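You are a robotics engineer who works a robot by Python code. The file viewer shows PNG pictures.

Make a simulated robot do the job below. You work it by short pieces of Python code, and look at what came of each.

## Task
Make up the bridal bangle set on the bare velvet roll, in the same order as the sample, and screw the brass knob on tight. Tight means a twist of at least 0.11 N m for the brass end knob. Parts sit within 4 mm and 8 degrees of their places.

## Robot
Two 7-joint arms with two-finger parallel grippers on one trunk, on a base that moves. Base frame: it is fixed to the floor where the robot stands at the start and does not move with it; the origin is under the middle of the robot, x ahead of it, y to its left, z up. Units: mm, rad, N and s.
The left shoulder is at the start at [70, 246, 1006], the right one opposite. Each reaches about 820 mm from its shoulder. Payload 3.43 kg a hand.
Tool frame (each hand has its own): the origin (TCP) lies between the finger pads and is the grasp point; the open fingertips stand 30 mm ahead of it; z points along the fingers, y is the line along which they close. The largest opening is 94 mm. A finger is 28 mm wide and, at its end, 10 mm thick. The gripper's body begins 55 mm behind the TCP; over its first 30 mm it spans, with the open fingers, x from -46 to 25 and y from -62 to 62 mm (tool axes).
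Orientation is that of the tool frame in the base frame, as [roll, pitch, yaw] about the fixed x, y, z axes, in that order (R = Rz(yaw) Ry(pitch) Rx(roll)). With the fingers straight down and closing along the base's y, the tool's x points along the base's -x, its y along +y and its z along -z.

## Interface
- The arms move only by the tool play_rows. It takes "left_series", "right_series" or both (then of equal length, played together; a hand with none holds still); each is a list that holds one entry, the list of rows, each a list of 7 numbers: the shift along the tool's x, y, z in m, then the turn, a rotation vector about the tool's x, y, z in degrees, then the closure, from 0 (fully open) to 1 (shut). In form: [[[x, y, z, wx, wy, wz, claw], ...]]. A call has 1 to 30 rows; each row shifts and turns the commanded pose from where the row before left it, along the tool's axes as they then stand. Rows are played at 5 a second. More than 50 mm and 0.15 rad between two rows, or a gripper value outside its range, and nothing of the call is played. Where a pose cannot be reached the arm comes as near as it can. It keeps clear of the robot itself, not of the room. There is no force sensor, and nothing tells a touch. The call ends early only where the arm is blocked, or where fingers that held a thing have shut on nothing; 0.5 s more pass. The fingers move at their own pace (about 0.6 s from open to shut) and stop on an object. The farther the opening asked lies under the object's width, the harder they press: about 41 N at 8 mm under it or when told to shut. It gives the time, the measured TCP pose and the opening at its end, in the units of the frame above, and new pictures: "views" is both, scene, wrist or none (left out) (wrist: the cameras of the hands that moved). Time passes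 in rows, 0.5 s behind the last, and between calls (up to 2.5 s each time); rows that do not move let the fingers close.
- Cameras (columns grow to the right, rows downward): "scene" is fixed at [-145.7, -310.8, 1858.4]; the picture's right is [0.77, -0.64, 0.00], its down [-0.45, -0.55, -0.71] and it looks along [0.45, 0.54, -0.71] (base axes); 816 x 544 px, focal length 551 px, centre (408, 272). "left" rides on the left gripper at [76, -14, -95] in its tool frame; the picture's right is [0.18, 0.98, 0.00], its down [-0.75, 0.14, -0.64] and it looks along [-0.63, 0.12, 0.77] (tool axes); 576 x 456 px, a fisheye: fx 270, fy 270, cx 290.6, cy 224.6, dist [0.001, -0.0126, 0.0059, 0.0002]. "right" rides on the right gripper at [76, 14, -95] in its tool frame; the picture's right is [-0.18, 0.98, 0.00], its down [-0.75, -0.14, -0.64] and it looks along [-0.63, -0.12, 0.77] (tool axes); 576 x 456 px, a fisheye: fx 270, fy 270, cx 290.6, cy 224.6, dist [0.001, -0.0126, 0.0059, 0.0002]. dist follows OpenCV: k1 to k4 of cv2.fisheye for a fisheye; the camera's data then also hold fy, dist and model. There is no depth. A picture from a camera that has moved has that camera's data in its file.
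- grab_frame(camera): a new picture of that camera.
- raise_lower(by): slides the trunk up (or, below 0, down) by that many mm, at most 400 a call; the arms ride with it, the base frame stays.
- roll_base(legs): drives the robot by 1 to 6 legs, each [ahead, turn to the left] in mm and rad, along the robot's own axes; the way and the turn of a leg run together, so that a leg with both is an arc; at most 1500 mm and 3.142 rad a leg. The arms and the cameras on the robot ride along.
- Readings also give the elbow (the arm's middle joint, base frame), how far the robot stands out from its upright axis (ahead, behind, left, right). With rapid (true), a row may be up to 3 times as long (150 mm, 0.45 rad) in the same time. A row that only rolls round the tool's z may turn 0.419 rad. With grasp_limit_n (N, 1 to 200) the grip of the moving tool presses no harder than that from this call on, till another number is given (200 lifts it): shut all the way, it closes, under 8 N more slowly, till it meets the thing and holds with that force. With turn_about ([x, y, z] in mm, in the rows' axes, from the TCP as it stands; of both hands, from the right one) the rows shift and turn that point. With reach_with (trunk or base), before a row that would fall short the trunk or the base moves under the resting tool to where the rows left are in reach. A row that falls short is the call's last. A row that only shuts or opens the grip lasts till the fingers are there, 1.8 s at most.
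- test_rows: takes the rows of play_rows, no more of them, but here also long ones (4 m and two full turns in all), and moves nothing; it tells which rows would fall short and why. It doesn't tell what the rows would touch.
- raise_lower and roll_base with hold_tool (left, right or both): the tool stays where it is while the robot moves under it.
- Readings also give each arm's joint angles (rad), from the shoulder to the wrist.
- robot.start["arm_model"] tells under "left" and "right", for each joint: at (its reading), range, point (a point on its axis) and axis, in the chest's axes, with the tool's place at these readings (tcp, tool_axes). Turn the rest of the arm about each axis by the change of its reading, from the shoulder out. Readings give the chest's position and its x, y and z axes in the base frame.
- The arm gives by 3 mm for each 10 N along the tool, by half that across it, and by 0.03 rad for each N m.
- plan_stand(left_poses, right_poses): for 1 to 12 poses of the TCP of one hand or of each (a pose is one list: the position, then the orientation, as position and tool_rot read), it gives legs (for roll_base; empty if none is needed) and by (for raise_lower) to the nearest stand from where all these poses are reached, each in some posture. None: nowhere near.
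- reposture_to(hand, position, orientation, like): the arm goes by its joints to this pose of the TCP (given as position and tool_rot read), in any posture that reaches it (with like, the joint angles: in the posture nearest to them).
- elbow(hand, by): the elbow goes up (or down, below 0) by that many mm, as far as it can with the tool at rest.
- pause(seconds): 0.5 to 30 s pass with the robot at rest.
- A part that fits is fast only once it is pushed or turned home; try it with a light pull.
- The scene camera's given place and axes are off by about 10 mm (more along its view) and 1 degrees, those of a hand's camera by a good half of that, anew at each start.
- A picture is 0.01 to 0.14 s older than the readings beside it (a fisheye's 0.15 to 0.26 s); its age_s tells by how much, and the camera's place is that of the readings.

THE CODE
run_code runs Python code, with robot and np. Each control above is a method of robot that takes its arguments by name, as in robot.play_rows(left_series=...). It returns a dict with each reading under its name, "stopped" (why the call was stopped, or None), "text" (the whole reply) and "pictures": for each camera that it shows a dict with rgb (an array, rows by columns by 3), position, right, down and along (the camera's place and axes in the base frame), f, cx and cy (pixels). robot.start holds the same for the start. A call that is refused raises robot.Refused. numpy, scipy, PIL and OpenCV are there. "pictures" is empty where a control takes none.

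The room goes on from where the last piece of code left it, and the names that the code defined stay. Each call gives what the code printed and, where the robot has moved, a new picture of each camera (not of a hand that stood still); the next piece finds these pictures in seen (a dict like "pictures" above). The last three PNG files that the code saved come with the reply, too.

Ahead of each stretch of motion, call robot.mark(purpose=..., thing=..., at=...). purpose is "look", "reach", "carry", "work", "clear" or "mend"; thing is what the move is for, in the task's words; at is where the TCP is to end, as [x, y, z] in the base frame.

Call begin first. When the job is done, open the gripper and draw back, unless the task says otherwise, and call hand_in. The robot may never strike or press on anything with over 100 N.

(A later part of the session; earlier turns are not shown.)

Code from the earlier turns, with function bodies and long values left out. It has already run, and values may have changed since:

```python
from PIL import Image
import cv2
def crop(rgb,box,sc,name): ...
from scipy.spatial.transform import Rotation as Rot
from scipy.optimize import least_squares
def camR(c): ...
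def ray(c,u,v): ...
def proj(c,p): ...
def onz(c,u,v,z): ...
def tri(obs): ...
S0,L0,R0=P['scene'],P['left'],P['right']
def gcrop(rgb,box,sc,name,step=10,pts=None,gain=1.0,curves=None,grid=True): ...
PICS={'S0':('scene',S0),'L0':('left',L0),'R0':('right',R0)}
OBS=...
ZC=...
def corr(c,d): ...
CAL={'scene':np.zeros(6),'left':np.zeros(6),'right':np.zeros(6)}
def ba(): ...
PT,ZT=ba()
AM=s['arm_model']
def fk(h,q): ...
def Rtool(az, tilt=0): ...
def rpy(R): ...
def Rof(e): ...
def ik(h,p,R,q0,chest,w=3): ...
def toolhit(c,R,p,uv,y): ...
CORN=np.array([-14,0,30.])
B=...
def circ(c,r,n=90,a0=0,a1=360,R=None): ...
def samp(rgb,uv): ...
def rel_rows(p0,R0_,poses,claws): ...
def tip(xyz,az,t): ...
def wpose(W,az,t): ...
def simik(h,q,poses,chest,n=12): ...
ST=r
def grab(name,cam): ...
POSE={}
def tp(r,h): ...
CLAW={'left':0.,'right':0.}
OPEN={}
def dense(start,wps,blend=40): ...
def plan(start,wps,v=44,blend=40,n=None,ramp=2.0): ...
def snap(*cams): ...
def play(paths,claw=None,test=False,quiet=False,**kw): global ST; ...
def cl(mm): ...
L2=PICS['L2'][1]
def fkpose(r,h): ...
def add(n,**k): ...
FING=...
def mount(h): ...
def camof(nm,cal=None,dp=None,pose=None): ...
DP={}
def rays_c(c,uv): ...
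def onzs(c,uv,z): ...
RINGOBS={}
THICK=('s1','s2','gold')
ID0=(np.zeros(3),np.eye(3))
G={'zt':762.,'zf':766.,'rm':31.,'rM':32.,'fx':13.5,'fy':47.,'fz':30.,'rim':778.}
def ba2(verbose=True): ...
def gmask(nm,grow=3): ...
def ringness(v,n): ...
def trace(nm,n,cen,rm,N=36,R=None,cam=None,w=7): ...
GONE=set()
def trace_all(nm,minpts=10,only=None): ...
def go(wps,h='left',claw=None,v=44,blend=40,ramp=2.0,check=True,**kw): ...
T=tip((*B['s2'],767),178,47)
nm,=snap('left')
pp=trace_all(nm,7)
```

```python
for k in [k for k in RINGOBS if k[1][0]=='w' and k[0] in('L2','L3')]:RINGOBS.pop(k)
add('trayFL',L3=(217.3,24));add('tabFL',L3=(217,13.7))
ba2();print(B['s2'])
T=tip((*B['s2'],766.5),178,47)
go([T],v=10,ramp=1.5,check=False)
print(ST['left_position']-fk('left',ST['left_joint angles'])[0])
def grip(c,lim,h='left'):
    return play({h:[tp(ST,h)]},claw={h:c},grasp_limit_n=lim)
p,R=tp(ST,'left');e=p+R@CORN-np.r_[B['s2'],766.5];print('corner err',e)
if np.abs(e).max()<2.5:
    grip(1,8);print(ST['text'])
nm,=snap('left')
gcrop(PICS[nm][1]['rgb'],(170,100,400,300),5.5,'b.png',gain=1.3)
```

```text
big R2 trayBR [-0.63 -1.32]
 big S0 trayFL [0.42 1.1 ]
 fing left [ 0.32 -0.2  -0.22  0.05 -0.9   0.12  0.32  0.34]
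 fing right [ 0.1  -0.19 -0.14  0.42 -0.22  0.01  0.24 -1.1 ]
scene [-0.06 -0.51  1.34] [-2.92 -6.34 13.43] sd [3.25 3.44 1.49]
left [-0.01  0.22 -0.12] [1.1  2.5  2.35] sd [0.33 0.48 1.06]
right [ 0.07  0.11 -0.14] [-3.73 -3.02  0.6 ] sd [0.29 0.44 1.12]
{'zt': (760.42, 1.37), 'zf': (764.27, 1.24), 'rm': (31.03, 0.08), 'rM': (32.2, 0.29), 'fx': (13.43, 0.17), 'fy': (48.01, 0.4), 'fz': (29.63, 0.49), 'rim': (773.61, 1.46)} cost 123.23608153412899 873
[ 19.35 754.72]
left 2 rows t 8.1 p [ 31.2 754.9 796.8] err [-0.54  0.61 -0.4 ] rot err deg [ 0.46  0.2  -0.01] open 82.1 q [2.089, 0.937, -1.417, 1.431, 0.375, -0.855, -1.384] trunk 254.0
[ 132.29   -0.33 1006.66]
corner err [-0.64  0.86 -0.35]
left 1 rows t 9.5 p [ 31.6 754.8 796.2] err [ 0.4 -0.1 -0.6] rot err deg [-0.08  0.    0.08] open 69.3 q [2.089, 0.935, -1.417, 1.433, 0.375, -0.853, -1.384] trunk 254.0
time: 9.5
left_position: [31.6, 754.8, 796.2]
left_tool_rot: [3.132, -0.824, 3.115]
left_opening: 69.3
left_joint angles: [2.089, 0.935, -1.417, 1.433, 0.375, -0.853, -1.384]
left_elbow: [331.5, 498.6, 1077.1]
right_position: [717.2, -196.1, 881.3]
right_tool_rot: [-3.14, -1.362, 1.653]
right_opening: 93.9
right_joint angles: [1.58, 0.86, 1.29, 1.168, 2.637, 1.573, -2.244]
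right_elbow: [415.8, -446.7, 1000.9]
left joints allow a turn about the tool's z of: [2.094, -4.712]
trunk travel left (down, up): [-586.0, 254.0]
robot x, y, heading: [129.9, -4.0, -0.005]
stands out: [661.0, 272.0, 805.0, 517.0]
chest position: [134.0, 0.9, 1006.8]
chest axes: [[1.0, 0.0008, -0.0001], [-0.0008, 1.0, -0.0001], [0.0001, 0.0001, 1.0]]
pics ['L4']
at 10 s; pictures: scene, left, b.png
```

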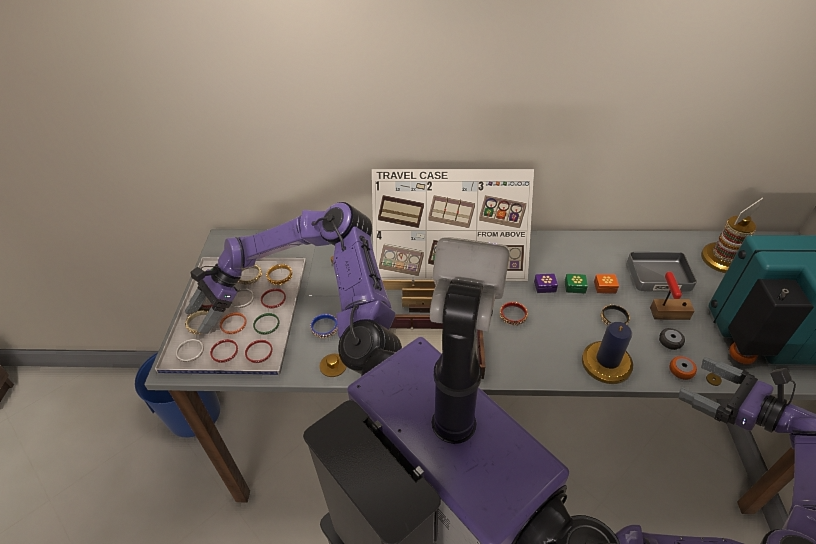

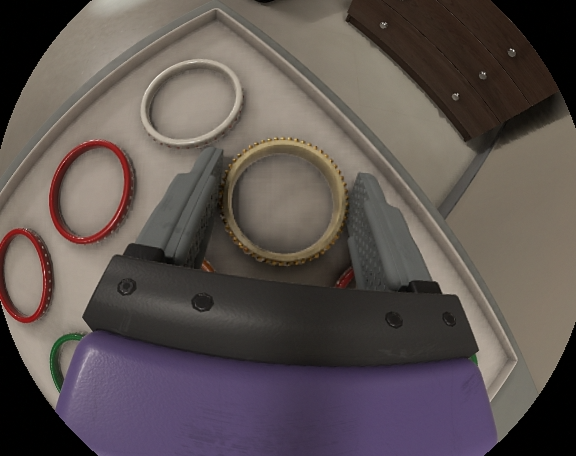

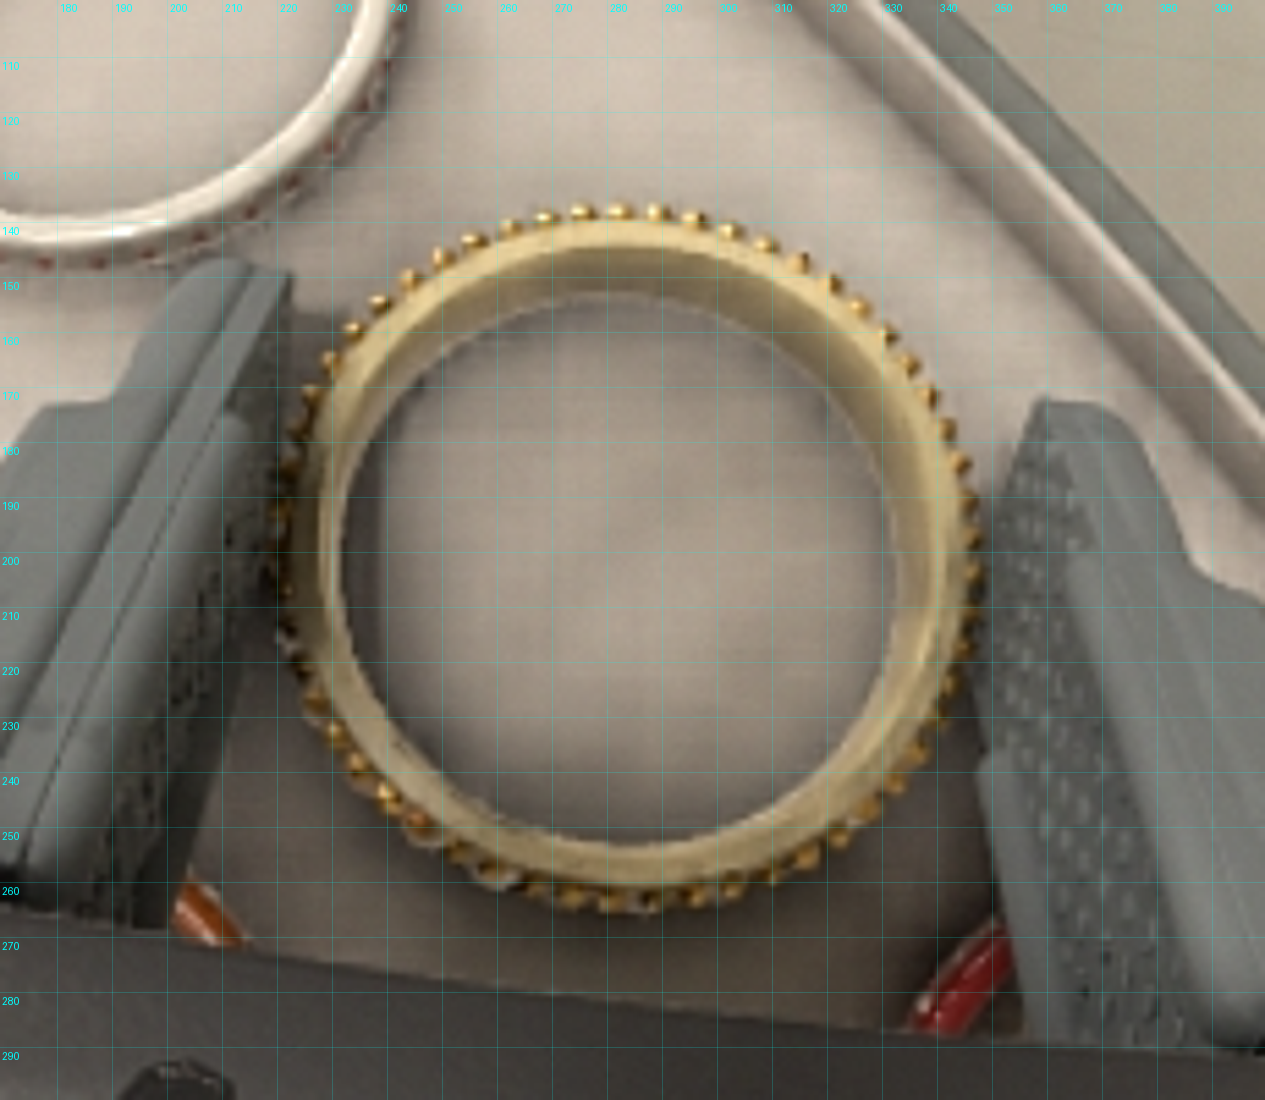

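```python
GONE.add('s2');trace_all('L4',10,only=['r3','r4'])
print(PT['stud'])
c=camof('R2')
def axd(c,uv,xy):
    d=rays_c(c,uv)@camR(c).T;o=np.array(xy)-c['position'][:2];return np.abs(d[:,0]*o[1]-d[:,1]*o[0])/np.hypot(d[:,0],d[:,1])
sil=np.array([(260,80),(270,120),(279.3,155),(313,70),(320,120),(324.3,150)]);bot=np.array([(300,165.2),(285,162.2),(318,160.5)]);top=np.array([(290,61.7),(280,78.4),(262,74),(309.8,66.3),(300,74)])
def f(x):return np.r_[axd(c,sil,x[:2])-x[2],np.linalg.norm(onzs(c,bot,x[3])[:,:2]-x[:2],axis=1)-x[2],(np.linalg.norm(onzs(c,top,x[4])[:,:2]-x[:2],axis=1)-x[5])/2,(x[:2]-PT['stud'][:2])/2]
o=least_squares(f,[700,0,27,776,884,25]);print(o.x,o.fun)
ROLL=o.x[:2].copy();ZB=o.x[3];ZTOP=o.x[4]
p,R=tp(ST,'left');GRASP=(p,R);CB=R.T@(np.r_[B['s2'],G['zf']]-p);CB[1]=0;print('bangle bottom centre in tool',CB)
SH=np.array([203,246])
def arcp(a,rad,z,az,t):return wpose([*(SH+rad*np.array([np.cos(np.radians(a)),np.sin(np.radians(a))])),z],az,t)
def hold(xyz,az,t):
    R=Rtool(az,t);return np.array(xyz,float)-R@CB,R
AZR=38
ARC=[arcp(65,430,1060,145,47),arcp(35,420,1080,113,47),arcp(0,440,1090,78,47)]
for a in ARC:
    q=a[0]+a[1]@CB;print(q,'w',q[:2]@[.668,.744],'u',q[:2]@[.744,-.668])
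wps=[(p+[0,0,85],Rtool(178,47))]+ARC+[hold((*ROLL,940),AZR,47),hold((*ROLL,903),AZR,47)]
ps=plan(tp(ST,'left'),wps,v=44,blend=35,ramp=2.5)
print(np.array([a+A@CB for a,A in ps]));play({'left':ps[:30]},test=True)
```

```text
[699.98   1.28 895.72]
[699.79   1.2   27.72 776.71 885.46  24.91] [-0.29  0.51  0.58 -0.21 -0.55 -0.05 -0.75 -0.48  1.24  0.18 -0.09 -0.38  0.02  0.28 -0.1  -0.04]
bangle bottom centre in tool [-15.11   0.    30.67]
[260.97 722.37 898.45] w 711.7691063156204 u -288.3795447808903
[488.01 625.97 918.45] w 791.7144447427876 u -55.06637649940227
[674.41 393.78 928.45] w 743.4762320340342 u 238.71894776134792
[[ 19.39 755.4  772.85]
 [ 19.42 755.34 798.55]
 [ 26.43 754.31 840.04]
 [ 63.48 749.28 858.26]
 [105.16 743.64 866.78]
 [146.96 737.98 875.31]
 [188.87 732.27 883.84]
 [230.89 726.48 892.35]
 [272.4  716.54 899.06]
 [312.39 700.69 903.  ]
 [352.14 683.88 906.51]
 [391.97 666.99 910.02]
 [431.87 650.   913.53]
 [471.34 631.93 916.94]
 [504.86 604.74 919.34]
 [532.2  571.25 920.83]
 [559.38 537.52 922.28]
 [586.57 503.69 923.74]
 [613.77 469.77 925.2 ]
 [640.97 435.75 926.66]
 [665.85 400.12 928.12]
 [676.81 358.49 929.5 ]
 [679.72 315.41 930.77]
 [682.61 272.25 932.04]
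 [685.47 229.03 933.32]
 [688.29 185.75 934.59]
 [691.07 142.41 935.86]
 [693.81  99.01 937.14]
 [696.5   55.56 938.41]
 [699.07  13.14 933.35]
 [699.79   1.2  911.57]
 [699.79   1.2  903.  ]]
30 rows: every row is in reach
at 10 s; pictures: scene
```

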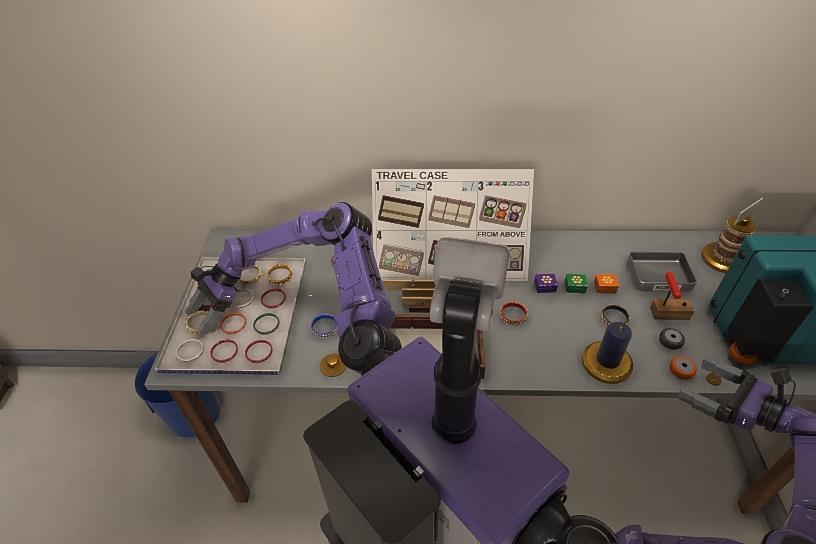

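```python
Wd=np.array([.668,.744,0]);Ud=np.array([.744,-.668,0])
cp=np.array([PT[n] for n in('cardBR','cardBL','pBR','pBL','pTR','pTL')]);c0=cp.mean(0);cn=np.linalg.svd(cp-c0)[2][2];cn*=-np.sign(cn@Wd);print(c0,cn,cp@Ud)
HULL=np.array([[x,y,30] for x in(-14,14) for y in(-57,57)]+[[x,y,z] for x in(-46,25) for y in(-65,65) for z in(-55,-90)]+[[105,y,-105] for y in(-35,10)]+[[10,0,57]])
def clear(ps):
    m=1e9;zm=1e9
    for p,R in ps:
        q=p+HULL@R.T;k=(q@Ud>-170)&(q@Ud<420)
        if k.any():m=min(m,((q[k]-c0)@cn).min());zm=min(zm,q[k,2].min())
    return round(m),round(zm)
def testwps(wps,h='left'):
    t=robot.test_rows(**{h+'_series':[rel_rows(*tp(ST,h),wps,[CLAW[h]]*len(wps))]})['text'];print(t);return t.startswith('every')
for r1,r2,r3 in((400,360,390),(385,335,370)):
    ARC=[arcp(65,r1,1060,158,47),arcp(35,r2,1080,128,47),arcp(0,r3,1090,88,47)]
    wps=[(p+[0,0,85],Rtool(178,47))]+ARC+[hold((*ROLL,940),AZR,47),hold((*ROLL,903),AZR,47)]
    ps=plan(tp(ST,'left'),wps,v=46,blend=35,ramp=2.5)
    print(len(ps),clear(ps));testwps(wps+[hold((*ROLL,778),AZR,47),hold((*ROLL,930),AZR,47)]+ARC[::-1]+[tip((*B['r3'],850),178,47),tip((*B['r3'],766),178,47)])
```

```text
[688.19 398.54 801.02] [-0.59 -0.66  0.48] [366.52 -53.01 350.87 229.87 350.85 229.63]
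29 (61, 913)
left hand would fall short: row 10, 11, 12, 13 (row 10: joint 1, 6 at its end (1 is at the shoulder); short by 128.0 mm and 0.332 rad; another posture of the arm reaches the last pose; with reach_with the robot looks for a place from which the rows are in reach)
28 (81, 914)
left hand would fall short: row 10, 11, 12, 13 (row 10: joint 1, 6 at its end (1 is at the shoulder); short by 142.0 mm and 0.384 rad; another posture of the arm reaches the last pose; with reach_with the robot looks for a place from which the rows are in reach)
at 10 s; pictures: scene
```

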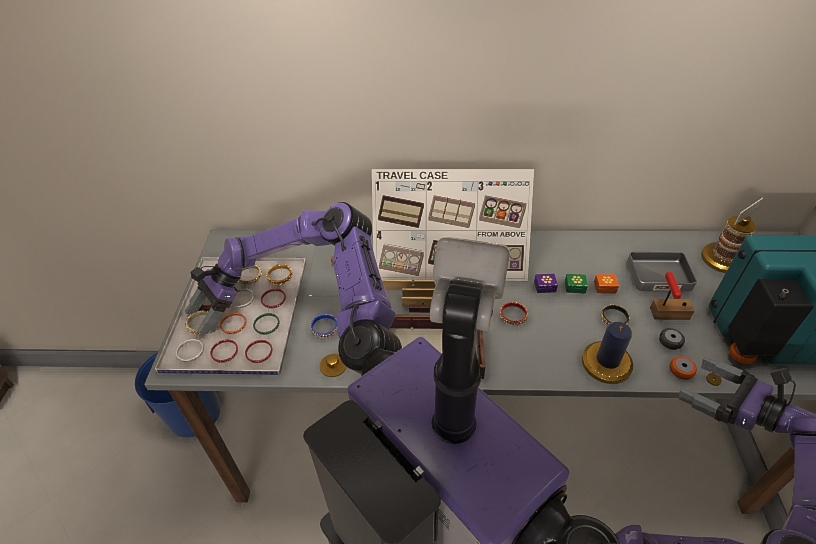

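```python
ARC=[arcp(65,400,1060,158,47),arcp(35,360,1080,128,47),arcp(0,390,1090,88,47)]
wps=[(p+[0,0,85],Rtool(178,47))]+ARC+[hold((*ROLL,940),AZR,47),hold((*ROLL,903),AZR,47)]
for BACK in ([tip((600,330,910),80,35),tip((380,570,880),125,35)],[tip((620,330,910),70,47),tip((380,580,880),120,47)],[tip((450,500,890),110,30)]):
    back=[hold((*ROLL,930),AZR,47)]+BACK+[tip((*B['r3'],850),178,47),tip((*B['r3'],780),178,47)]
    pb=plan(hold((*ROLL,778),AZR,47),back,v=47,blend=35);print(len(pb),clear(pb))
    testwps(wps+[hold((*ROLL,778),AZR,47)]+back+[tip((*B['r3'],850),178,47)]+ARC)
```

```text
28 (61, 869)
left hand would fall short: row 10, 11, 12, 13, 14, 15, 16 (row 10: joint 1, 6 at its end (1 is at the shoulder); short by 171.0 mm and 0.401 rad; another posture of the arm reaches the last pose; with reach_with the robot looks for a place from which the rows are in reach)
29 (57, 876)
left hand would fall short: row 10, 11, 12, 13, 14, 15, 16 (row 10: joint 1, 6 at its end (1 is at the shoulder); short by 163.0 mm and 0.401 rad; another posture of the arm reaches the last pose; with reach_with the robot looks for a place from which the rows are in reach)
28 (74, 869)
left hand would fall short: row 9, 10, 11, 12, 13, 14, 15 (row 9: joint 1, 6 at its end (1 is at the shoulder); short by 90.0 mm and 0.192 rad; another posture of the arm reaches the last pose; with reach_with the robot looks for a place from which the rows are in reach)
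at 10 s; pictures: scene
```

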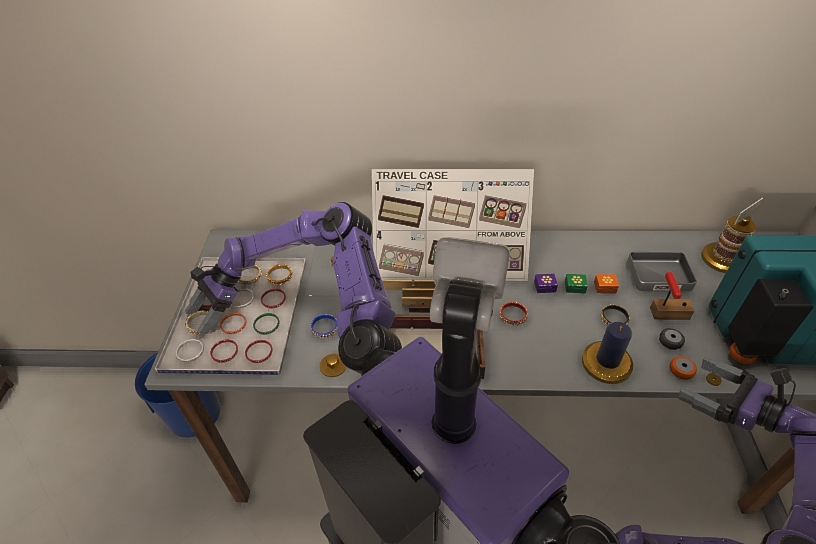

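```python
CH=np.array([132.6,-.2,1006.2])
def simik(h,q,poses,chest=CH,step=25,marg=.15):
    rg=np.array(AM[h]['range']);out=[];q=np.array(q,float)
    for p,R in poses:
        a,A,_,_=fk(h,q);a=a+chest;rv=Rot.from_matrix(A.T@R).as_rotvec();n=int(max(np.linalg.norm(p-a),333*np.linalg.norm(rv))/step)+1
        for k in range(1,n+1):
            pk=a+(p-a)*k/n;Rk=A@Rot.from_rotvec(rv*k/n).as_matrix()
            for it in range(2):
                x,X,pts,axs=fk(h,q)
                J=np.vstack([np.cross(axs,x-pts).T,300*axs.T]);e=np.r_[pk-chest-x,300*Rot.from_matrix(Rk@X.T).as_rotvec()]
                w=np.ones(7)
                for _ in range(2):
                    dq=w*(J.T@np.linalg.solve((J*w)@J.T+10*np.eye(6),e));room=np.where(dq>0,rg[:,1]-q,q-rg[:,0]);w=np.minimum(w,np.clip(room/marg-.3,.002,1)**2)
                dq=w*(J.T@np.linalg.solve((J*w)@J.T+10*np.eye(6),e))
                q=np.clip(q+dq,rg[:,0],rg[:,1])
        out.append((q.copy(),np.linalg.norm(e),fk(h,q)[2][3]+chest))
    return out
def show(o):
    for a in o:print(a[0],round(a[1],1),a[2].round())
back=[hold((*ROLL,930),AZR,47),tip((620,330,910),70,47),tip((380,580,880),120,47),tip((*B['r3'],850),178,47),tip((*B['r3'],780),178,47)]
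show(simik('left',ST['left_joint angles'],wps+[hold((*ROLL,778),AZR,47)]+back))
```

```text
[ 2.24  0.83 -1.64  1.46  0.44 -0.98 -1.49] 0.8 [ 338.  479. 1116.]
[ 2.18  0.08 -1.42  1.94  0.41 -0.97 -1.49] 0.9 [ 439.  298. 1167.]
[ 2.51 -0.34 -0.95  2.09  0.08 -0.95 -1.29] 3.4 [ 382.  171. 1223.]
[ 2.82 -0.34 -0.19  1.96 -0.29 -1.06 -1.03] 0.7 [ 317.  156. 1258.]
[ 2.6  -0.35  0.68  1.4  -0.61 -1.41 -0.89] 1.5 [ 359.  130. 1222.]
[ 2.53 -0.35  0.69  1.43 -0.7  -1.38 -0.81] 0.6 [ 375.  130. 1210.]
[ 2.2  -0.35  0.69  1.43 -1.02 -1.38 -0.54] 0.9 [ 431.  129. 1143.]
[ 2.44 -0.21  0.85  1.41 -0.8  -1.59 -0.72] 0.6 [ 397.  164. 1207.]
[ 2.78  0.32  0.35  2.05 -0.93 -1.52 -0.48] 1.1 [ 327.  329. 1256.]
[ 2.95  1.21 -0.02  1.97 -0.5  -2.86  0.65] 97.3 [ 251.  517. 1100.]
[ 2.91  0.46 -1.65  2.03 -0.61 -0.9  -0.78] 1.4 [ 256.  402. 1246.]
[ 2.82  0.66 -1.58  2.   -0.69 -0.76 -0.65] 1.4 [ 269.  446. 1207.]
at 10 s; pictures: none, as the robot has not moved
```

```python
rgL=np.array(AM['left']['range'])
def score(q,ps,chest=CH):
    o=simik('left',q,ps,chest,step=50);Q=np.array([a[0] for a in o]);return Q,max(a[1] for a in o),np.array([a[2] for a in o])
import time;t0=time.time()
for dz in (0,80,160):
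    ch=CH+[0,0,dz]
    q=simik('left',ST['left_joint angles'],[tp(ST,'left')],ch)[0][0]
    Q,e,E=score(q,plan(tp(ST,'left'),wps+[hold((*ROLL,778),AZR,47)],v=46),ch);print('dz',dz,'fwd',Q.min(0),Q.max(0),round(e,1),'elbow ymin',E[:,1].min().round())
    for BACK in ([tip((620,330,910),70,47),tip((380,580,880),120,47)],[tip((620,300,870),75,55),tip((380,560,850),130,55)],[tip((620,300,870),95,55),tip((380,560,850),150,50)],[tip((620,330,880),50,47),tip((400,560,870),95,47)],[tip((620,330,880),70,20),tip((400,560,870),120,10)]):
        back=[hold((*ROLL,925),AZR,47)]+BACK+[tip((*B['r3'],840),178,47),tip((*B['r3'],780),178,47)]
        pb=plan(hold((*ROLL,778),AZR,47),back,v=47,blend=35)
        Q2,e,E=score(Q[-1],pb,ch);print('   ',clear(pb),Q2.min(0),Q2.max(0),round(e,1),'end',Q2[-1])
print(time.time()-t0)
```

```text
dz 0 fwd [ 2.11 -0.35 -1.61  1.43 -1.02 -1.39 -1.56] [ 2.9   0.92  0.69  2.11  0.42 -0.87 -0.54] 20.9 elbow ymin 129.0
    (55, 871) [ 1.9  -0.34 -1.55  1.43 -2.75 -2.86 -0.69] [ 2.97  1.33  0.83  2.32 -0.35  0.73  0.96] 139.4 end [ 1.9   0.6  -1.41  2.   -2.66  0.65  0.96]
    (52, 847) [ 2.22 -0.34 -1.62  1.43 -1.   -1.58 -0.69] [ 2.91  0.65  0.83  2.3  -0.67 -0.78 -0.1 ] 4.9 end [ 2.86  0.65 -1.59  2.   -0.73 -0.78 -0.61]
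    (46, 847) [ 2.22 -0.34 -1.62  1.43 -1.   -1.71 -0.7 ] [ 2.91  0.65  0.82  2.19 -0.43 -0.78 -0.05] 4.4 end [ 2.85  0.65 -1.59  2.   -0.72 -0.78 -0.62]
    (62, 860) [ 1.08 -0.34  0.21  1.43 -1.32 -2.86 -0.7 ] [ 2.94  2.57  1.95  2.48 -0.32 -1.35  0.53] 315.4 end [ 1.56  2.57  1.36  1.88 -0.88 -2.86  0.51]
    (45, 844) [ 1.4  -0.34  0.21  1.43 -1.   -2.86 -0.76] [ 2.94  2.57  1.75  2.2  -0.45 -1.4   0.51] 102.7 end [ 1.56  2.57  1.36  1.88 -0.88 -2.86  0.51]
dz 80 fwd [ 1.92 -0.35 -1.41  1.33 -1.2  -1.42 -1.42] [ 2.72  1.04  0.69  2.14  0.37 -0.75 -0.42] 16.6 elbow ymin 130.0
    (55, 871) [ 1.97 -0.34 -1.56  1.35 -1.19 -1.56 -0.53] [ 2.91  0.89  0.83  2.3  -0.86 -0.75 -0.09] 5.4 end [ 2.85  0.89 -1.52  1.91 -0.92 -0.75 -0.37]
    (52, 847) [ 1.97 -0.34 -1.56  1.35 -1.19 -1.58 -0.53] [ 2.9   0.89  0.83  2.25 -0.86 -0.75  0.11] 4.8 end [ 2.85  0.89 -1.52  1.91 -0.92 -0.75 -0.37]
    (46, 847) [ 1.97 -0.34 -1.56  1.35 -1.19 -1.68 -0.53] [ 2.9   0.89  0.83  2.15 -0.59 -0.74  0.12] 5.3 end [ 2.85  0.89 -1.52  1.91 -0.91 -0.74 -0.37]
    (62, 860) [ 1.97 -0.34 -1.57  1.35 -1.62 -1.56 -0.54] [ 2.91  0.89  0.83  2.47 -0.86 -0.74 -0.12] 17.1 end [ 2.85  0.89 -1.52  1.91 -0.91 -0.74 -0.37]
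    (45, 844) [ 0.44 -0.34  0.21  1.35 -1.22 -2.78 -0.64] [ 2.94  2.54  1.58  2.21 -0.81 -1.24  0.26] 63.0 end [ 0.46  2.3   1.32  1.91 -1.22 -1.24 -0.09]
dz 160 fwd [ 1.63 -0.36 -1.17  1.16 -1.38 -1.46 -1.27] [ 2.5   1.18  0.68  2.1   0.26 -0.59 -0.37] 13.5 elbow ymin 130.0
    (55, 871) [ 1.69 -0.34 -1.5   1.19 -1.37 -1.59 -0.41] [ 2.89  1.15  0.82  2.23 -1.02 -0.77  0.1 ] 5.0 end [ 2.85  1.15 -1.46  1.76 -1.06 -0.77 -0.17]
    (52, 847) [ 1.69 -0.34 -1.48  1.19 -1.37 -1.61 -0.41] [ 2.84  1.14  0.82  2.13 -1.   -0.75  0.28] 5.1 end [ 2.81  1.14 -1.43  1.76 -1.05 -0.75 -0.18]
    (46, 847) [ 1.69 -0.34 -1.49  1.19 -1.37 -1.7  -0.41] [ 2.85  1.14  0.82  2.04 -0.74 -0.76  0.26] 6.1 end [ 2.82  1.14 -1.44  1.76 -1.05 -0.76 -0.18]
    (62, 860) [ 1.69 -0.34 -1.5   1.19 -1.79 -1.58 -0.41] [ 2.87  1.14  0.82  2.37 -1.02 -0.76  0.19] 5.8 end [ 2.84  1.14 -1.45  1.76 -1.06 -0.77 -0.17]
    (45, 844) [ 1.69 -0.34 -1.28  1.19 -1.37 -1.57 -1.04] [ 2.97  1.22  0.82  2.16 -0.63 -0.46 -0.35] 37.4 end [ 2.25  1.06 -1.12  1.76 -0.69 -0.52 -0.47]
0.6189250946044922
at 10 s; pictures: none, as the robot has not moved
```

```python
def cyc_t(xy):
    f=[tip((*xy,850),178,47)]+ARC+[hold((*ROLL,935),AZR,47),hold((*ROLL,800),AZR,47)]
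    b=[hold((*ROLL,925),AZR,47),tip((620,300,880),80,52),tip((380,560,860),135,52)]
    return f,b
def cyc_v(xy,az=178,azr=60):
    f=[tip((*xy,850),az,0),tip((470,480,895),(az+azr)/2,0),tip((*ROLL,935),azr,0),tip((*ROLL,840),azr,0)]
    b=[tip((*ROLL,925),azr,0),tip((490,470,870),(az+azr)/2,0)]
    return f,b
for dz in (0,80,120):
    ch=CH+[0,0,dz];print('dz',dz)
    q=simik('left',ST['left_joint angles'],[tp(ST,'left')],ch)[0][0];cur=tp(ST,'left');b=None
    for n,t in (('s2',47),('r3',47),('g1',47),('r4',47),('w2',47),('gold',0),('w1',0),('r1',0),('r2',0),('s1',0)):
        e0=0
        if b:
            w_=b+[tip((*B[n],840),178,t),tip((*B[n],766),178,t)];Q,e0,E=score(q,plan(cur,w_),ch);q=Q[-1];cur=w_[-1]
        qg=q;f_,b=(cyc_t if t else cyc_v)(B[n]);pf=plan(cur,f_);Q,e,E=score(q,pf,ch);q=Q[-1];cur=f_[-1]
        print('  ',n,round(e0),qg,round(e),q,clear(pf),np.abs(np.diff(Q,axis=0)).max().round(2))
print(simik('right',ST['right_joint angles'],[tp(ST,'right')],CH+[0,0,100]))
```

```text
dz 0
   s2 0 [ 2.09  0.94 -1.42  1.43  0.38 -0.86 -1.38] 37 [ 2.26 -0.35  0.69  1.44 -0.96 -1.38 -0.58] (61, 912) 0.39
   r3 4 [ 2.85  0.69 -1.58  1.99 -0.75 -0.77 -0.58] 4 [ 2.26 -0.35  0.69  1.44 -0.96 -1.38 -0.58] (61, 911) 0.12
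   g1 3 [ 2.82  0.66 -1.24  1.92 -0.59 -1.11 -0.35] 4 [ 2.26 -0.35  0.69  1.44 -0.96 -1.38 -0.58] (61, 911) 0.12
   r4 4 [ 2.8   0.54 -1.37  2.21 -0.75 -0.84 -0.36] 4 [ 2.26 -0.35  0.69  1.44 -0.96 -1.38 -0.58] (61, 911) 0.12
   w2 4 [ 2.87  0.88 -1.75  1.7  -0.56 -0.71 -0.9 ] 4 [ 2.26 -0.35  0.69  1.44 -0.96 -1.38 -0.58] (61, 914) 0.13
   gold 6 [ 2.88  0.87 -1.38  1.33  0.44 -1.08 -1.28] 5 [ 2.34 -0.36  0.28  1.15  0.42 -1.34 -1.28] (24, 847) 0.19
   w1 141 [ 2.85  0.91 -1.72  1.37  0.81 -1.13 -1.71] 5 [ 2.35 -0.38  0.26  1.15  0.45 -1.34 -1.3 ] (62, 851) 0.19
   r1 14 [ 2.87  0.69 -1.55  1.69  0.61 -0.92 -1.61] 5 [ 2.35 -0.37  0.27  1.15  0.44 -1.34 -1.29] (61, 847) 0.19
   r2 110 [ 2.88  1.21 -2.01  0.9   1.13 -1.44 -1.68] 18 [ 2.35 -0.38  0.26  1.15  0.45 -1.34 -1.29] (62, 854) 0.23
   s1 11 [ 2.84  1.09 -1.56  0.96  0.69 -1.31 -1.38] 7 [ 2.35 -0.38  0.26  1.15  0.46 -1.34 -1.3 ] (34, 851) 0.21
dz 80
   s2 0 [ 1.89  1.06 -1.15  1.32  0.28 -0.79 -1.23] 17 [ 2.01 -0.35  0.67  1.37 -1.15 -1.41 -0.45] (61, 912) 0.31
   r3 4 [ 2.85  0.94 -1.51  1.89 -0.94 -0.74 -0.33] 3 [ 2.01 -0.35  0.68  1.37 -1.16 -1.42 -0.44] (61, 911) 0.13
   g1 4 [ 2.8   0.91 -1.16  1.82 -0.77 -1.1  -0.15] 3 [ 2.01 -0.34  0.68  1.37 -1.16 -1.42 -0.44] (61, 911) 0.12
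   r4 4 [ 2.79  0.83 -1.3   2.1  -0.99 -0.84 -0.06] 3 [ 2.01 -0.34  0.68  1.37 -1.16 -1.42 -0.44] (61, 911) 0.13
   w2 5 [ 2.87  1.09 -1.69  1.6  -0.71 -0.67 -0.7 ] 4 [ 2.01 -0.35  0.67  1.37 -1.15 -1.42 -0.45] (61, 914) 0.14
   gold 10 [ 2.87  1.05 -1.32  1.28  0.31 -0.93 -1.28] 4 [ 2.19 -0.34  0.32  1.16  0.23 -1.16 -1.27] (24, 847) 0.19
   w1 5 [ 2.9   1.08 -1.67  1.32  0.71 -0.95 -1.73] 5 [ 2.19 -0.35  0.31  1.16  0.25 -1.16 -1.28] (62, 851) 0.19
   r1 4 [ 2.89  0.89 -1.5   1.64  0.52 -0.73 -1.64] 4 [ 2.19 -0.34  0.31  1.16  0.24 -1.16 -1.28] (61, 847) 0.19
   r2 8 [ 2.91  1.38 -1.97  0.83  1.07 -1.3  -1.71] 18 [ 2.19 -0.35  0.3   1.16  0.25 -1.16 -1.29] (62, 854) 0.23
   s1 4 [ 2.87  1.26 -1.48  0.89  0.54 -1.17 -1.38] 7 [ 2.19 -0.34  0.31  1.16  0.24 -1.16 -1.28] (34, 851) 0.22
dz 120
   s2 0 [ 1.75  1.13 -0.96  1.24  0.2  -0.78 -1.14] 10 [ 1.88 -0.35  0.66  1.3  -1.24 -1.43 -0.4 ] (61, 912) 0.24
   r3 4 [ 2.84  1.06 -1.48  1.82 -1.02 -0.75 -0.23] 3 [ 1.87 -0.34  0.67  1.3  -1.25 -1.44 -0.4 ] (61, 911) 0.14
   g1 4 [ 2.77  1.04 -1.11  1.75 -0.85 -1.11 -0.07] 3 [ 1.87 -0.34  0.67  1.3  -1.25 -1.45 -0.4 ] (61, 911) 0.13
   r4 4 [ 2.78  0.97 -1.26  2.03 -1.08 -0.87  0.06] 3 [ 1.87 -0.34  0.67  1.3  -1.25 -1.45 -0.4 ] (61, 911) 0.13
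   w2 5 [ 2.87  1.2  -1.66  1.53 -0.77 -0.67 -0.61] 4 [ 1.88 -0.35  0.67  1.3  -1.25 -1.44 -0.4 ] (61, 914) 0.15
   gold 11 [ 2.86  1.16 -1.28  1.22  0.24 -0.87 -1.27] 4 [ 2.09 -0.33  0.33  1.14  0.13 -1.09 -1.26] (24, 847) 0.19
   w1 5 [ 2.9   1.18 -1.65  1.26  0.69 -0.89 -1.74] 5 [ 2.09 -0.35  0.3   1.14  0.17 -1.09 -1.28] (62, 851) 0.19
   r1 4 [ 2.89  1.   -1.47  1.59  0.49 -0.65 -1.65] 4 [ 2.09 -0.34  0.31  1.14  0.17 -1.09 -1.28] (61, 847) 0.19
   r2 8 [ 2.91  1.48 -1.97  0.74  1.08 -1.26 -1.7 ] 20 [ 2.1  -0.35  0.3   1.14  0.18 -1.09 -1.28] (62, 854) 0.24
   s1 4 [ 2.86  1.37 -1.43  0.81  0.48 -1.13 -1.37] 7 [ 2.09 -0.34  0.31  1.14  0.16 -1.09 -1.28] (34, 851) 0.22
[(array([ 1.39,  0.75,  1.27,  0.99,  2.65,  1.61, -2.45]), np.float64(0.5055685450841686), array([ 428.08, -423.27, 1055.55]))]
at 10 s; pictures: none, as the robot has not moved
```

```python
robot.mark(purpose='carry',thing='first stone bangle onto the velvet roll',at=hold((*ROLL,ZB+1),AZR,47)[0].tolist())
r=robot.raise_lower(by=80,hold_tool='right');ST={**ST,**r};print(r['text'])
CH=CH+[0,0,80]
ps=plan(tp(ST,'left'),ARC+[hold((*ROLL,938),AZR,47),hold((*ROLL,903),AZR,47)],v=44,blend=35,ramp=2.5)
print(len(ps),clear(ps))
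if ST['left_opening']>65 and len(ps)<=30 and play({'left':ps},test=True):
    play({'left':ps});print(ST['left_position']-fk('left',ST['left_joint angles'])[0]);snap('left','right')
```

```text
time: 11.3
left_position: [31.7, 754.8, 876.1]
left_tool_rot: [3.132, -0.824, 3.115]
left_opening: 69.3
left_joint angles: [2.086, 0.932, -1.422, 1.435, 0.389, -0.857, -1.395]
left_elbow: [333.6, 496.7, 1150.6]
right_position: [717.8, -194.6, 878.7]
right_tool_rot: [-3.138, -1.363, 1.652]
right_opening: 93.9
right_joint angles: [1.431, 0.78, 1.272, 1.04, 2.653, 1.599, -2.403]
right_elbow: [422.8, -430.1, 1044.0]
trunk travel left (down, up): [-666.0, 174.0]
robot x, y, heading: [129.9, -4.0, -0.005]
stands out: [662.0, 272.0, 805.0, 500.0]
chest position: [132.7, -0.5, 1083.4]
chest axes: [[1.0, 0.0008, -0.0001], [-0.0008, 1.0, -0.0001], [0.0001, 0.0001, 1.0]]
28 (61, 910)
28 rows: every row is in reach
left 28 rows t 18.3 p [691.6  -5.9 937.6] err [1.37 0.36 2.63] rot err deg [-0.28 -0.06  0.17] open 69.3 q [2.229, -0.244, 0.808, 1.442, -1.011, -1.527, -0.548] trunk 174.0
[ 132.58    0.63 1085.88]
pics ['L5', 'R3']
at 18 s; pictures: scene, left
```

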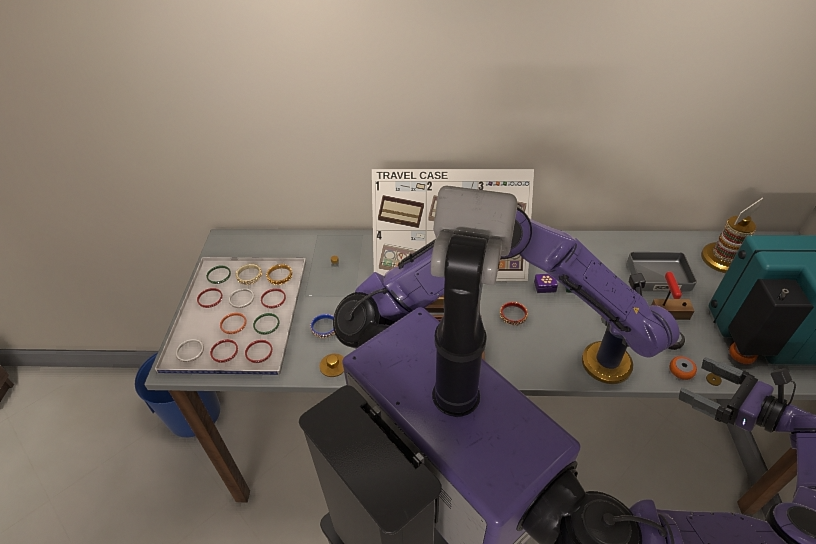

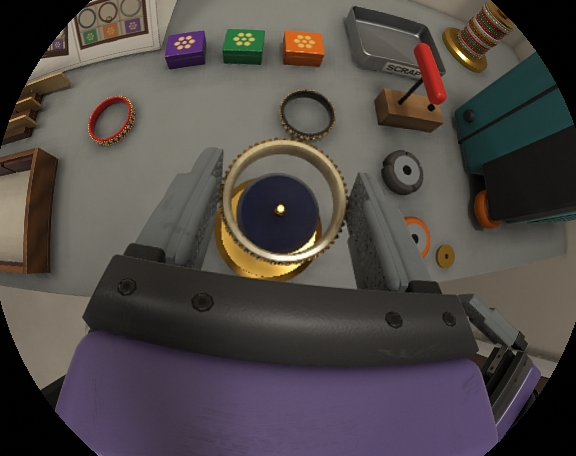

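```python
c=camof('L5');p,R=POSE['L5'];cb=p+R@CB;Rb=R@GRASP[1].T
cv=[proj(c,circ([*ROLL,ZTOP-2],27.5)),proj(c,circ(cb,29.5,R=Rb)),proj(c,circ(cb+[0,0,14],29.5,R=Rb))]
gcrop(c['rgb'],(200,125,370,290),7,'a.png',curves=cv,pts=proj(c,PT['stud']),gain=1.5)
c=camof('R3')
cv=[proj(c,circ([*ROLL,ZTOP-2],27.5)),proj(c,circ(cb,34.5,R=Rb)),proj(c,circ(cb+[0,0,14],34.5,R=Rb))]
gcrop(c['rgb'],(190,0,380,200),5.5,'b.png',curves=cv,pts=proj(c,PT['stud']),gain=1.4)
gcrop(PICS['L5'][1]['rgb'],(430,0,530,85),11,'c.png',gain=1.6,grid=False)
print(cb)
```

```text
[701.16   1.43 905.6 ]
at 18 s; pictures: a.png, b.png, c.png
```

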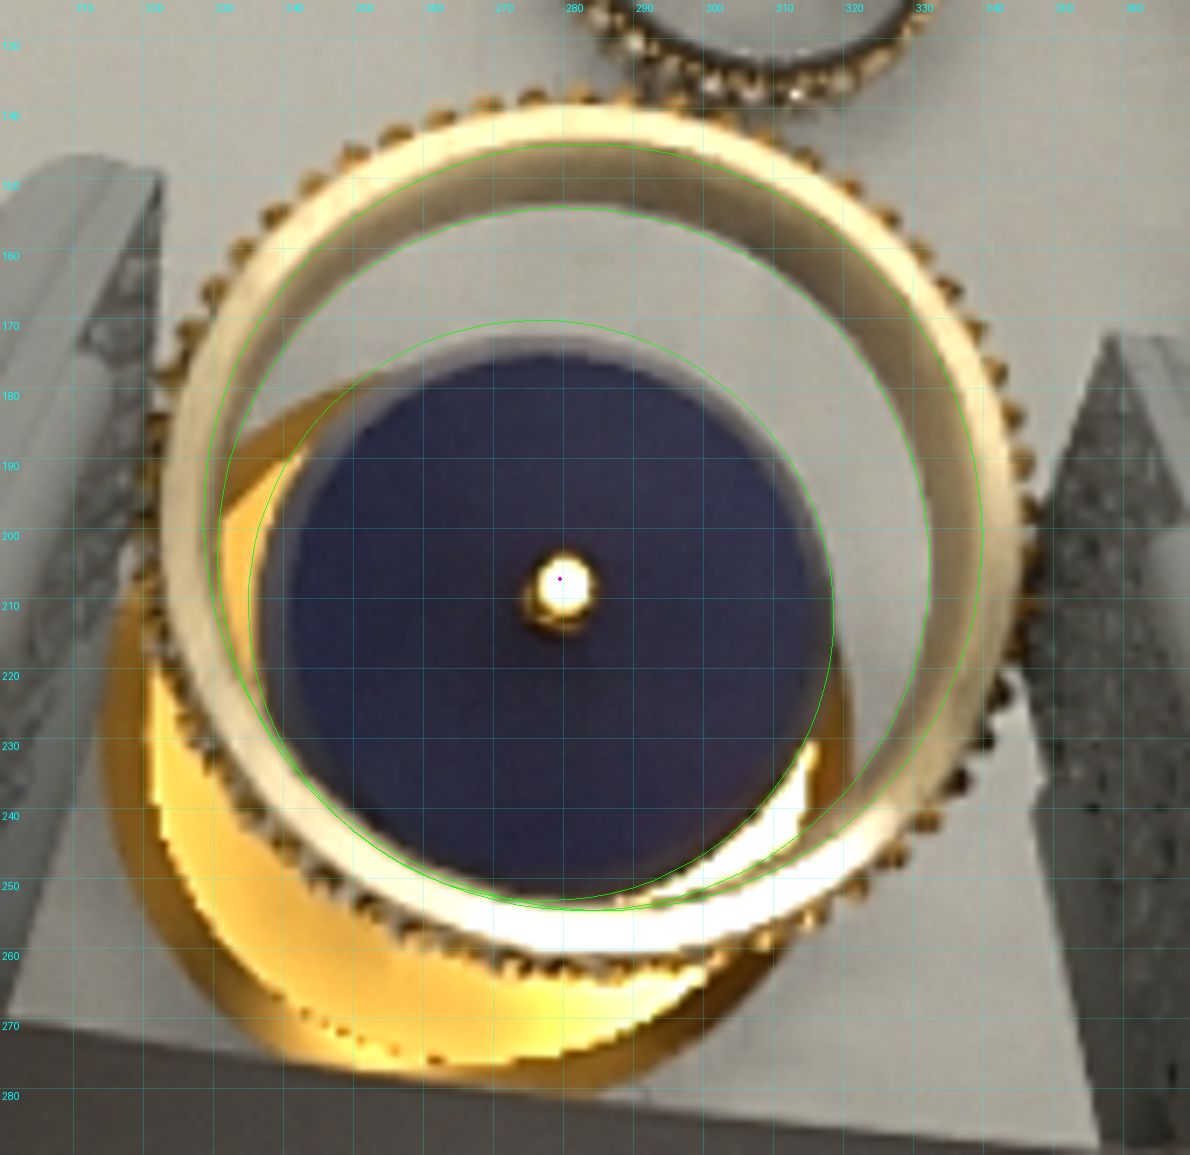

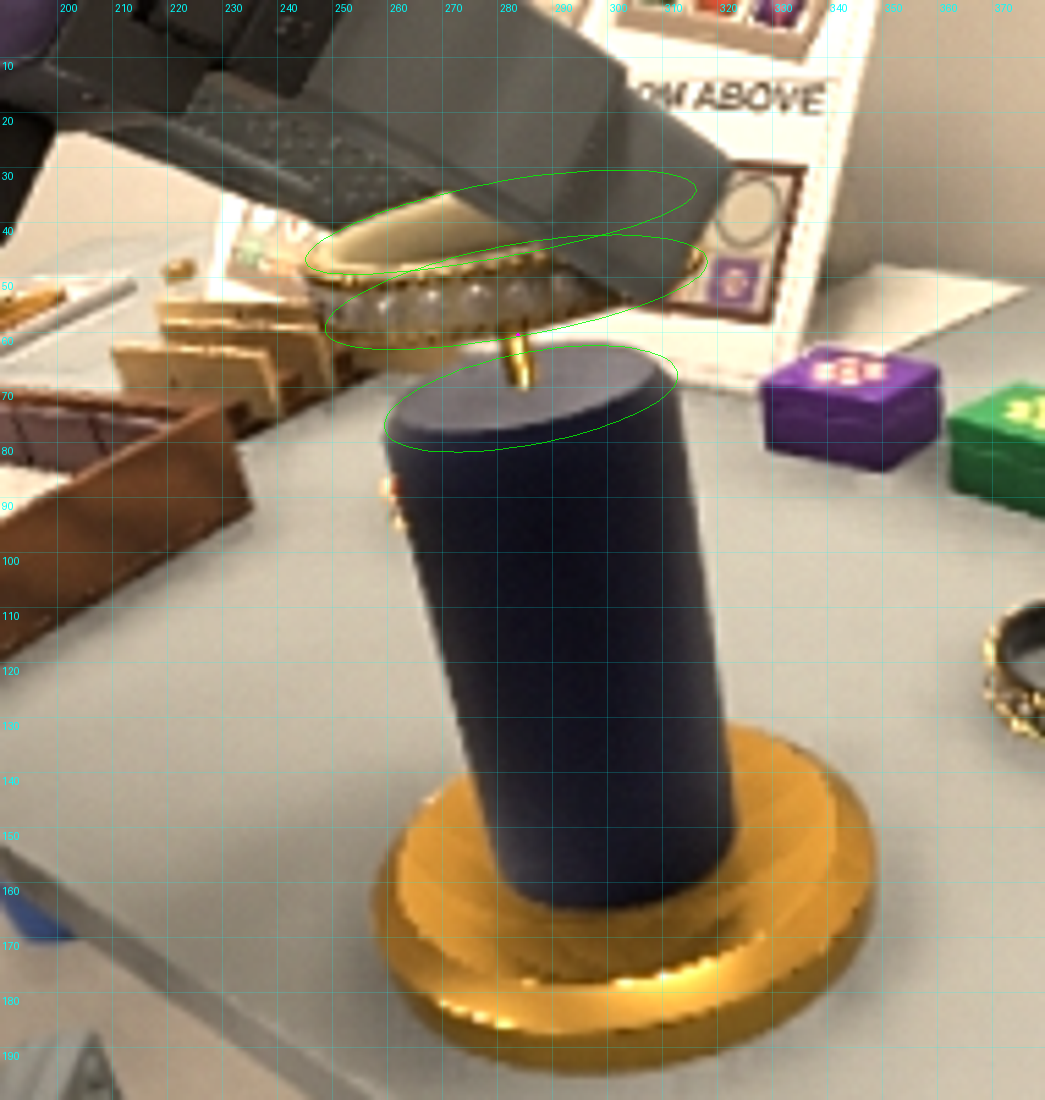

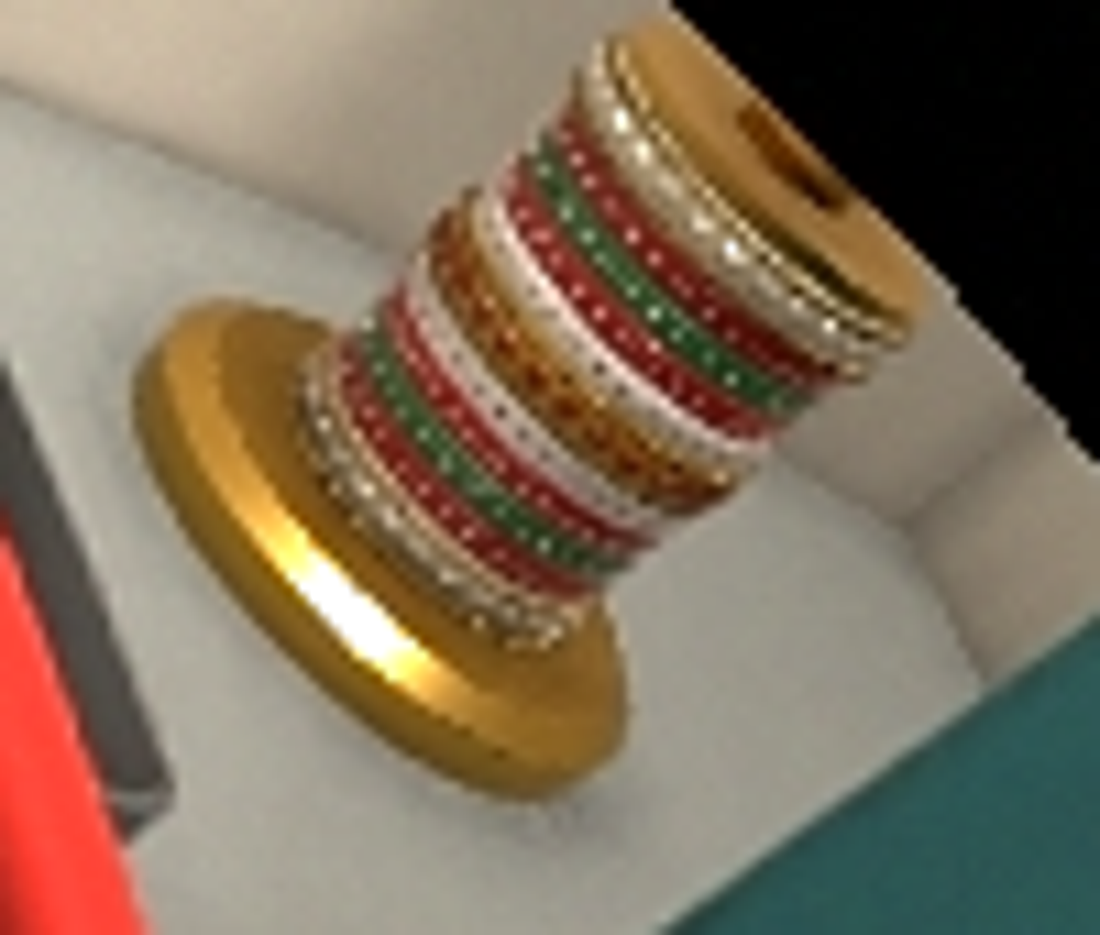

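```python
add('stud',L5=(280.1,208.1));ba2(False);print(PT['stud'],DP['L5'][3:],G)
q=onz(camof('L5',dp=np.zeros(6)),280.1,208.1,PT['stud'][2]);print(q)
ROLL=(q[:2]+PT['stud'][:2])/2
go([hold((*ROLL,895),AZR,47),hold((*ROLL,868),AZR,47)],v=9,blend=4,ramp=1.5,check=False)
nm,nr=snap('left','right')
def look_roll(nm,nr,hb=14,ro=34.5):
    c=camof(nm);p,R=POSE[nm];cb=p+R@CB;Rb=R@GRASP[1].T;print('bangle bottom',cb,'off axis',cb[:2]-ROLL)
    cv=[proj(c,circ([*ROLL,ZTOP-2],27)),proj(c,circ(cb,29.5,R=Rb)),proj(c,circ(cb+[0,0,hb],29.5,R=Rb))]
    a=gcrop(c['rgb'],(200,105,370,290),4.5,'a.png',curves=cv,pts=proj(c,[*ROLL,896]),gain=1.5,step=20)
    c=camof(nr)
    cv=[proj(c,circ([*ROLL,ZTOP-2],27)),proj(c,circ(cb,ro,R=Rb)),proj(c,circ(cb+[0,0,hb],ro,R=Rb))]
    b=gcrop(c['rgb'],(215,15,365,200),4.5,'a.png',curves=cv,pts=proj(c,[*ROLL,896]),gain=1.5,step=20)
    im=Image.new('RGB',(a.width+b.width,a.height));im.paste(a,(0,0));im.paste(b,(a.width,0));im.save('a.png')
look_roll(nm,nr)
```

```text
[699.93   0.75 895.75] [0.05 0.09 0.01] {'zt': np.float64(760.4379495479126), 'zf': np.float64(764.3251025067144), 'rm': np.float64(31.02028329523596), 'rM': np.float64(32.18457616344952), 'fx': np.float64(13.41806112265023), 'fy': np.float64(47.98167017870527), 'fz': np.float64(29.65188026245444), 'rim': np.float64(773.6571736845888)}
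[699.86   0.64 895.75]
left 6 rows t 19.7 p [689.7  -5.5 901.9] err [-0.65  1.27  1.93] rot err deg [ 0.09  0.24 -0.29] open 69.2 q [2.129, -0.237, 0.81, 1.44, -1.101, -1.539, -0.49] trunk 174.0
pics ['L6', 'R4']
bangle bottom [699.16   1.96 869.9 ] off axis [-0.74  1.27]
at 20 s; pictures: scene, left, a.png
```

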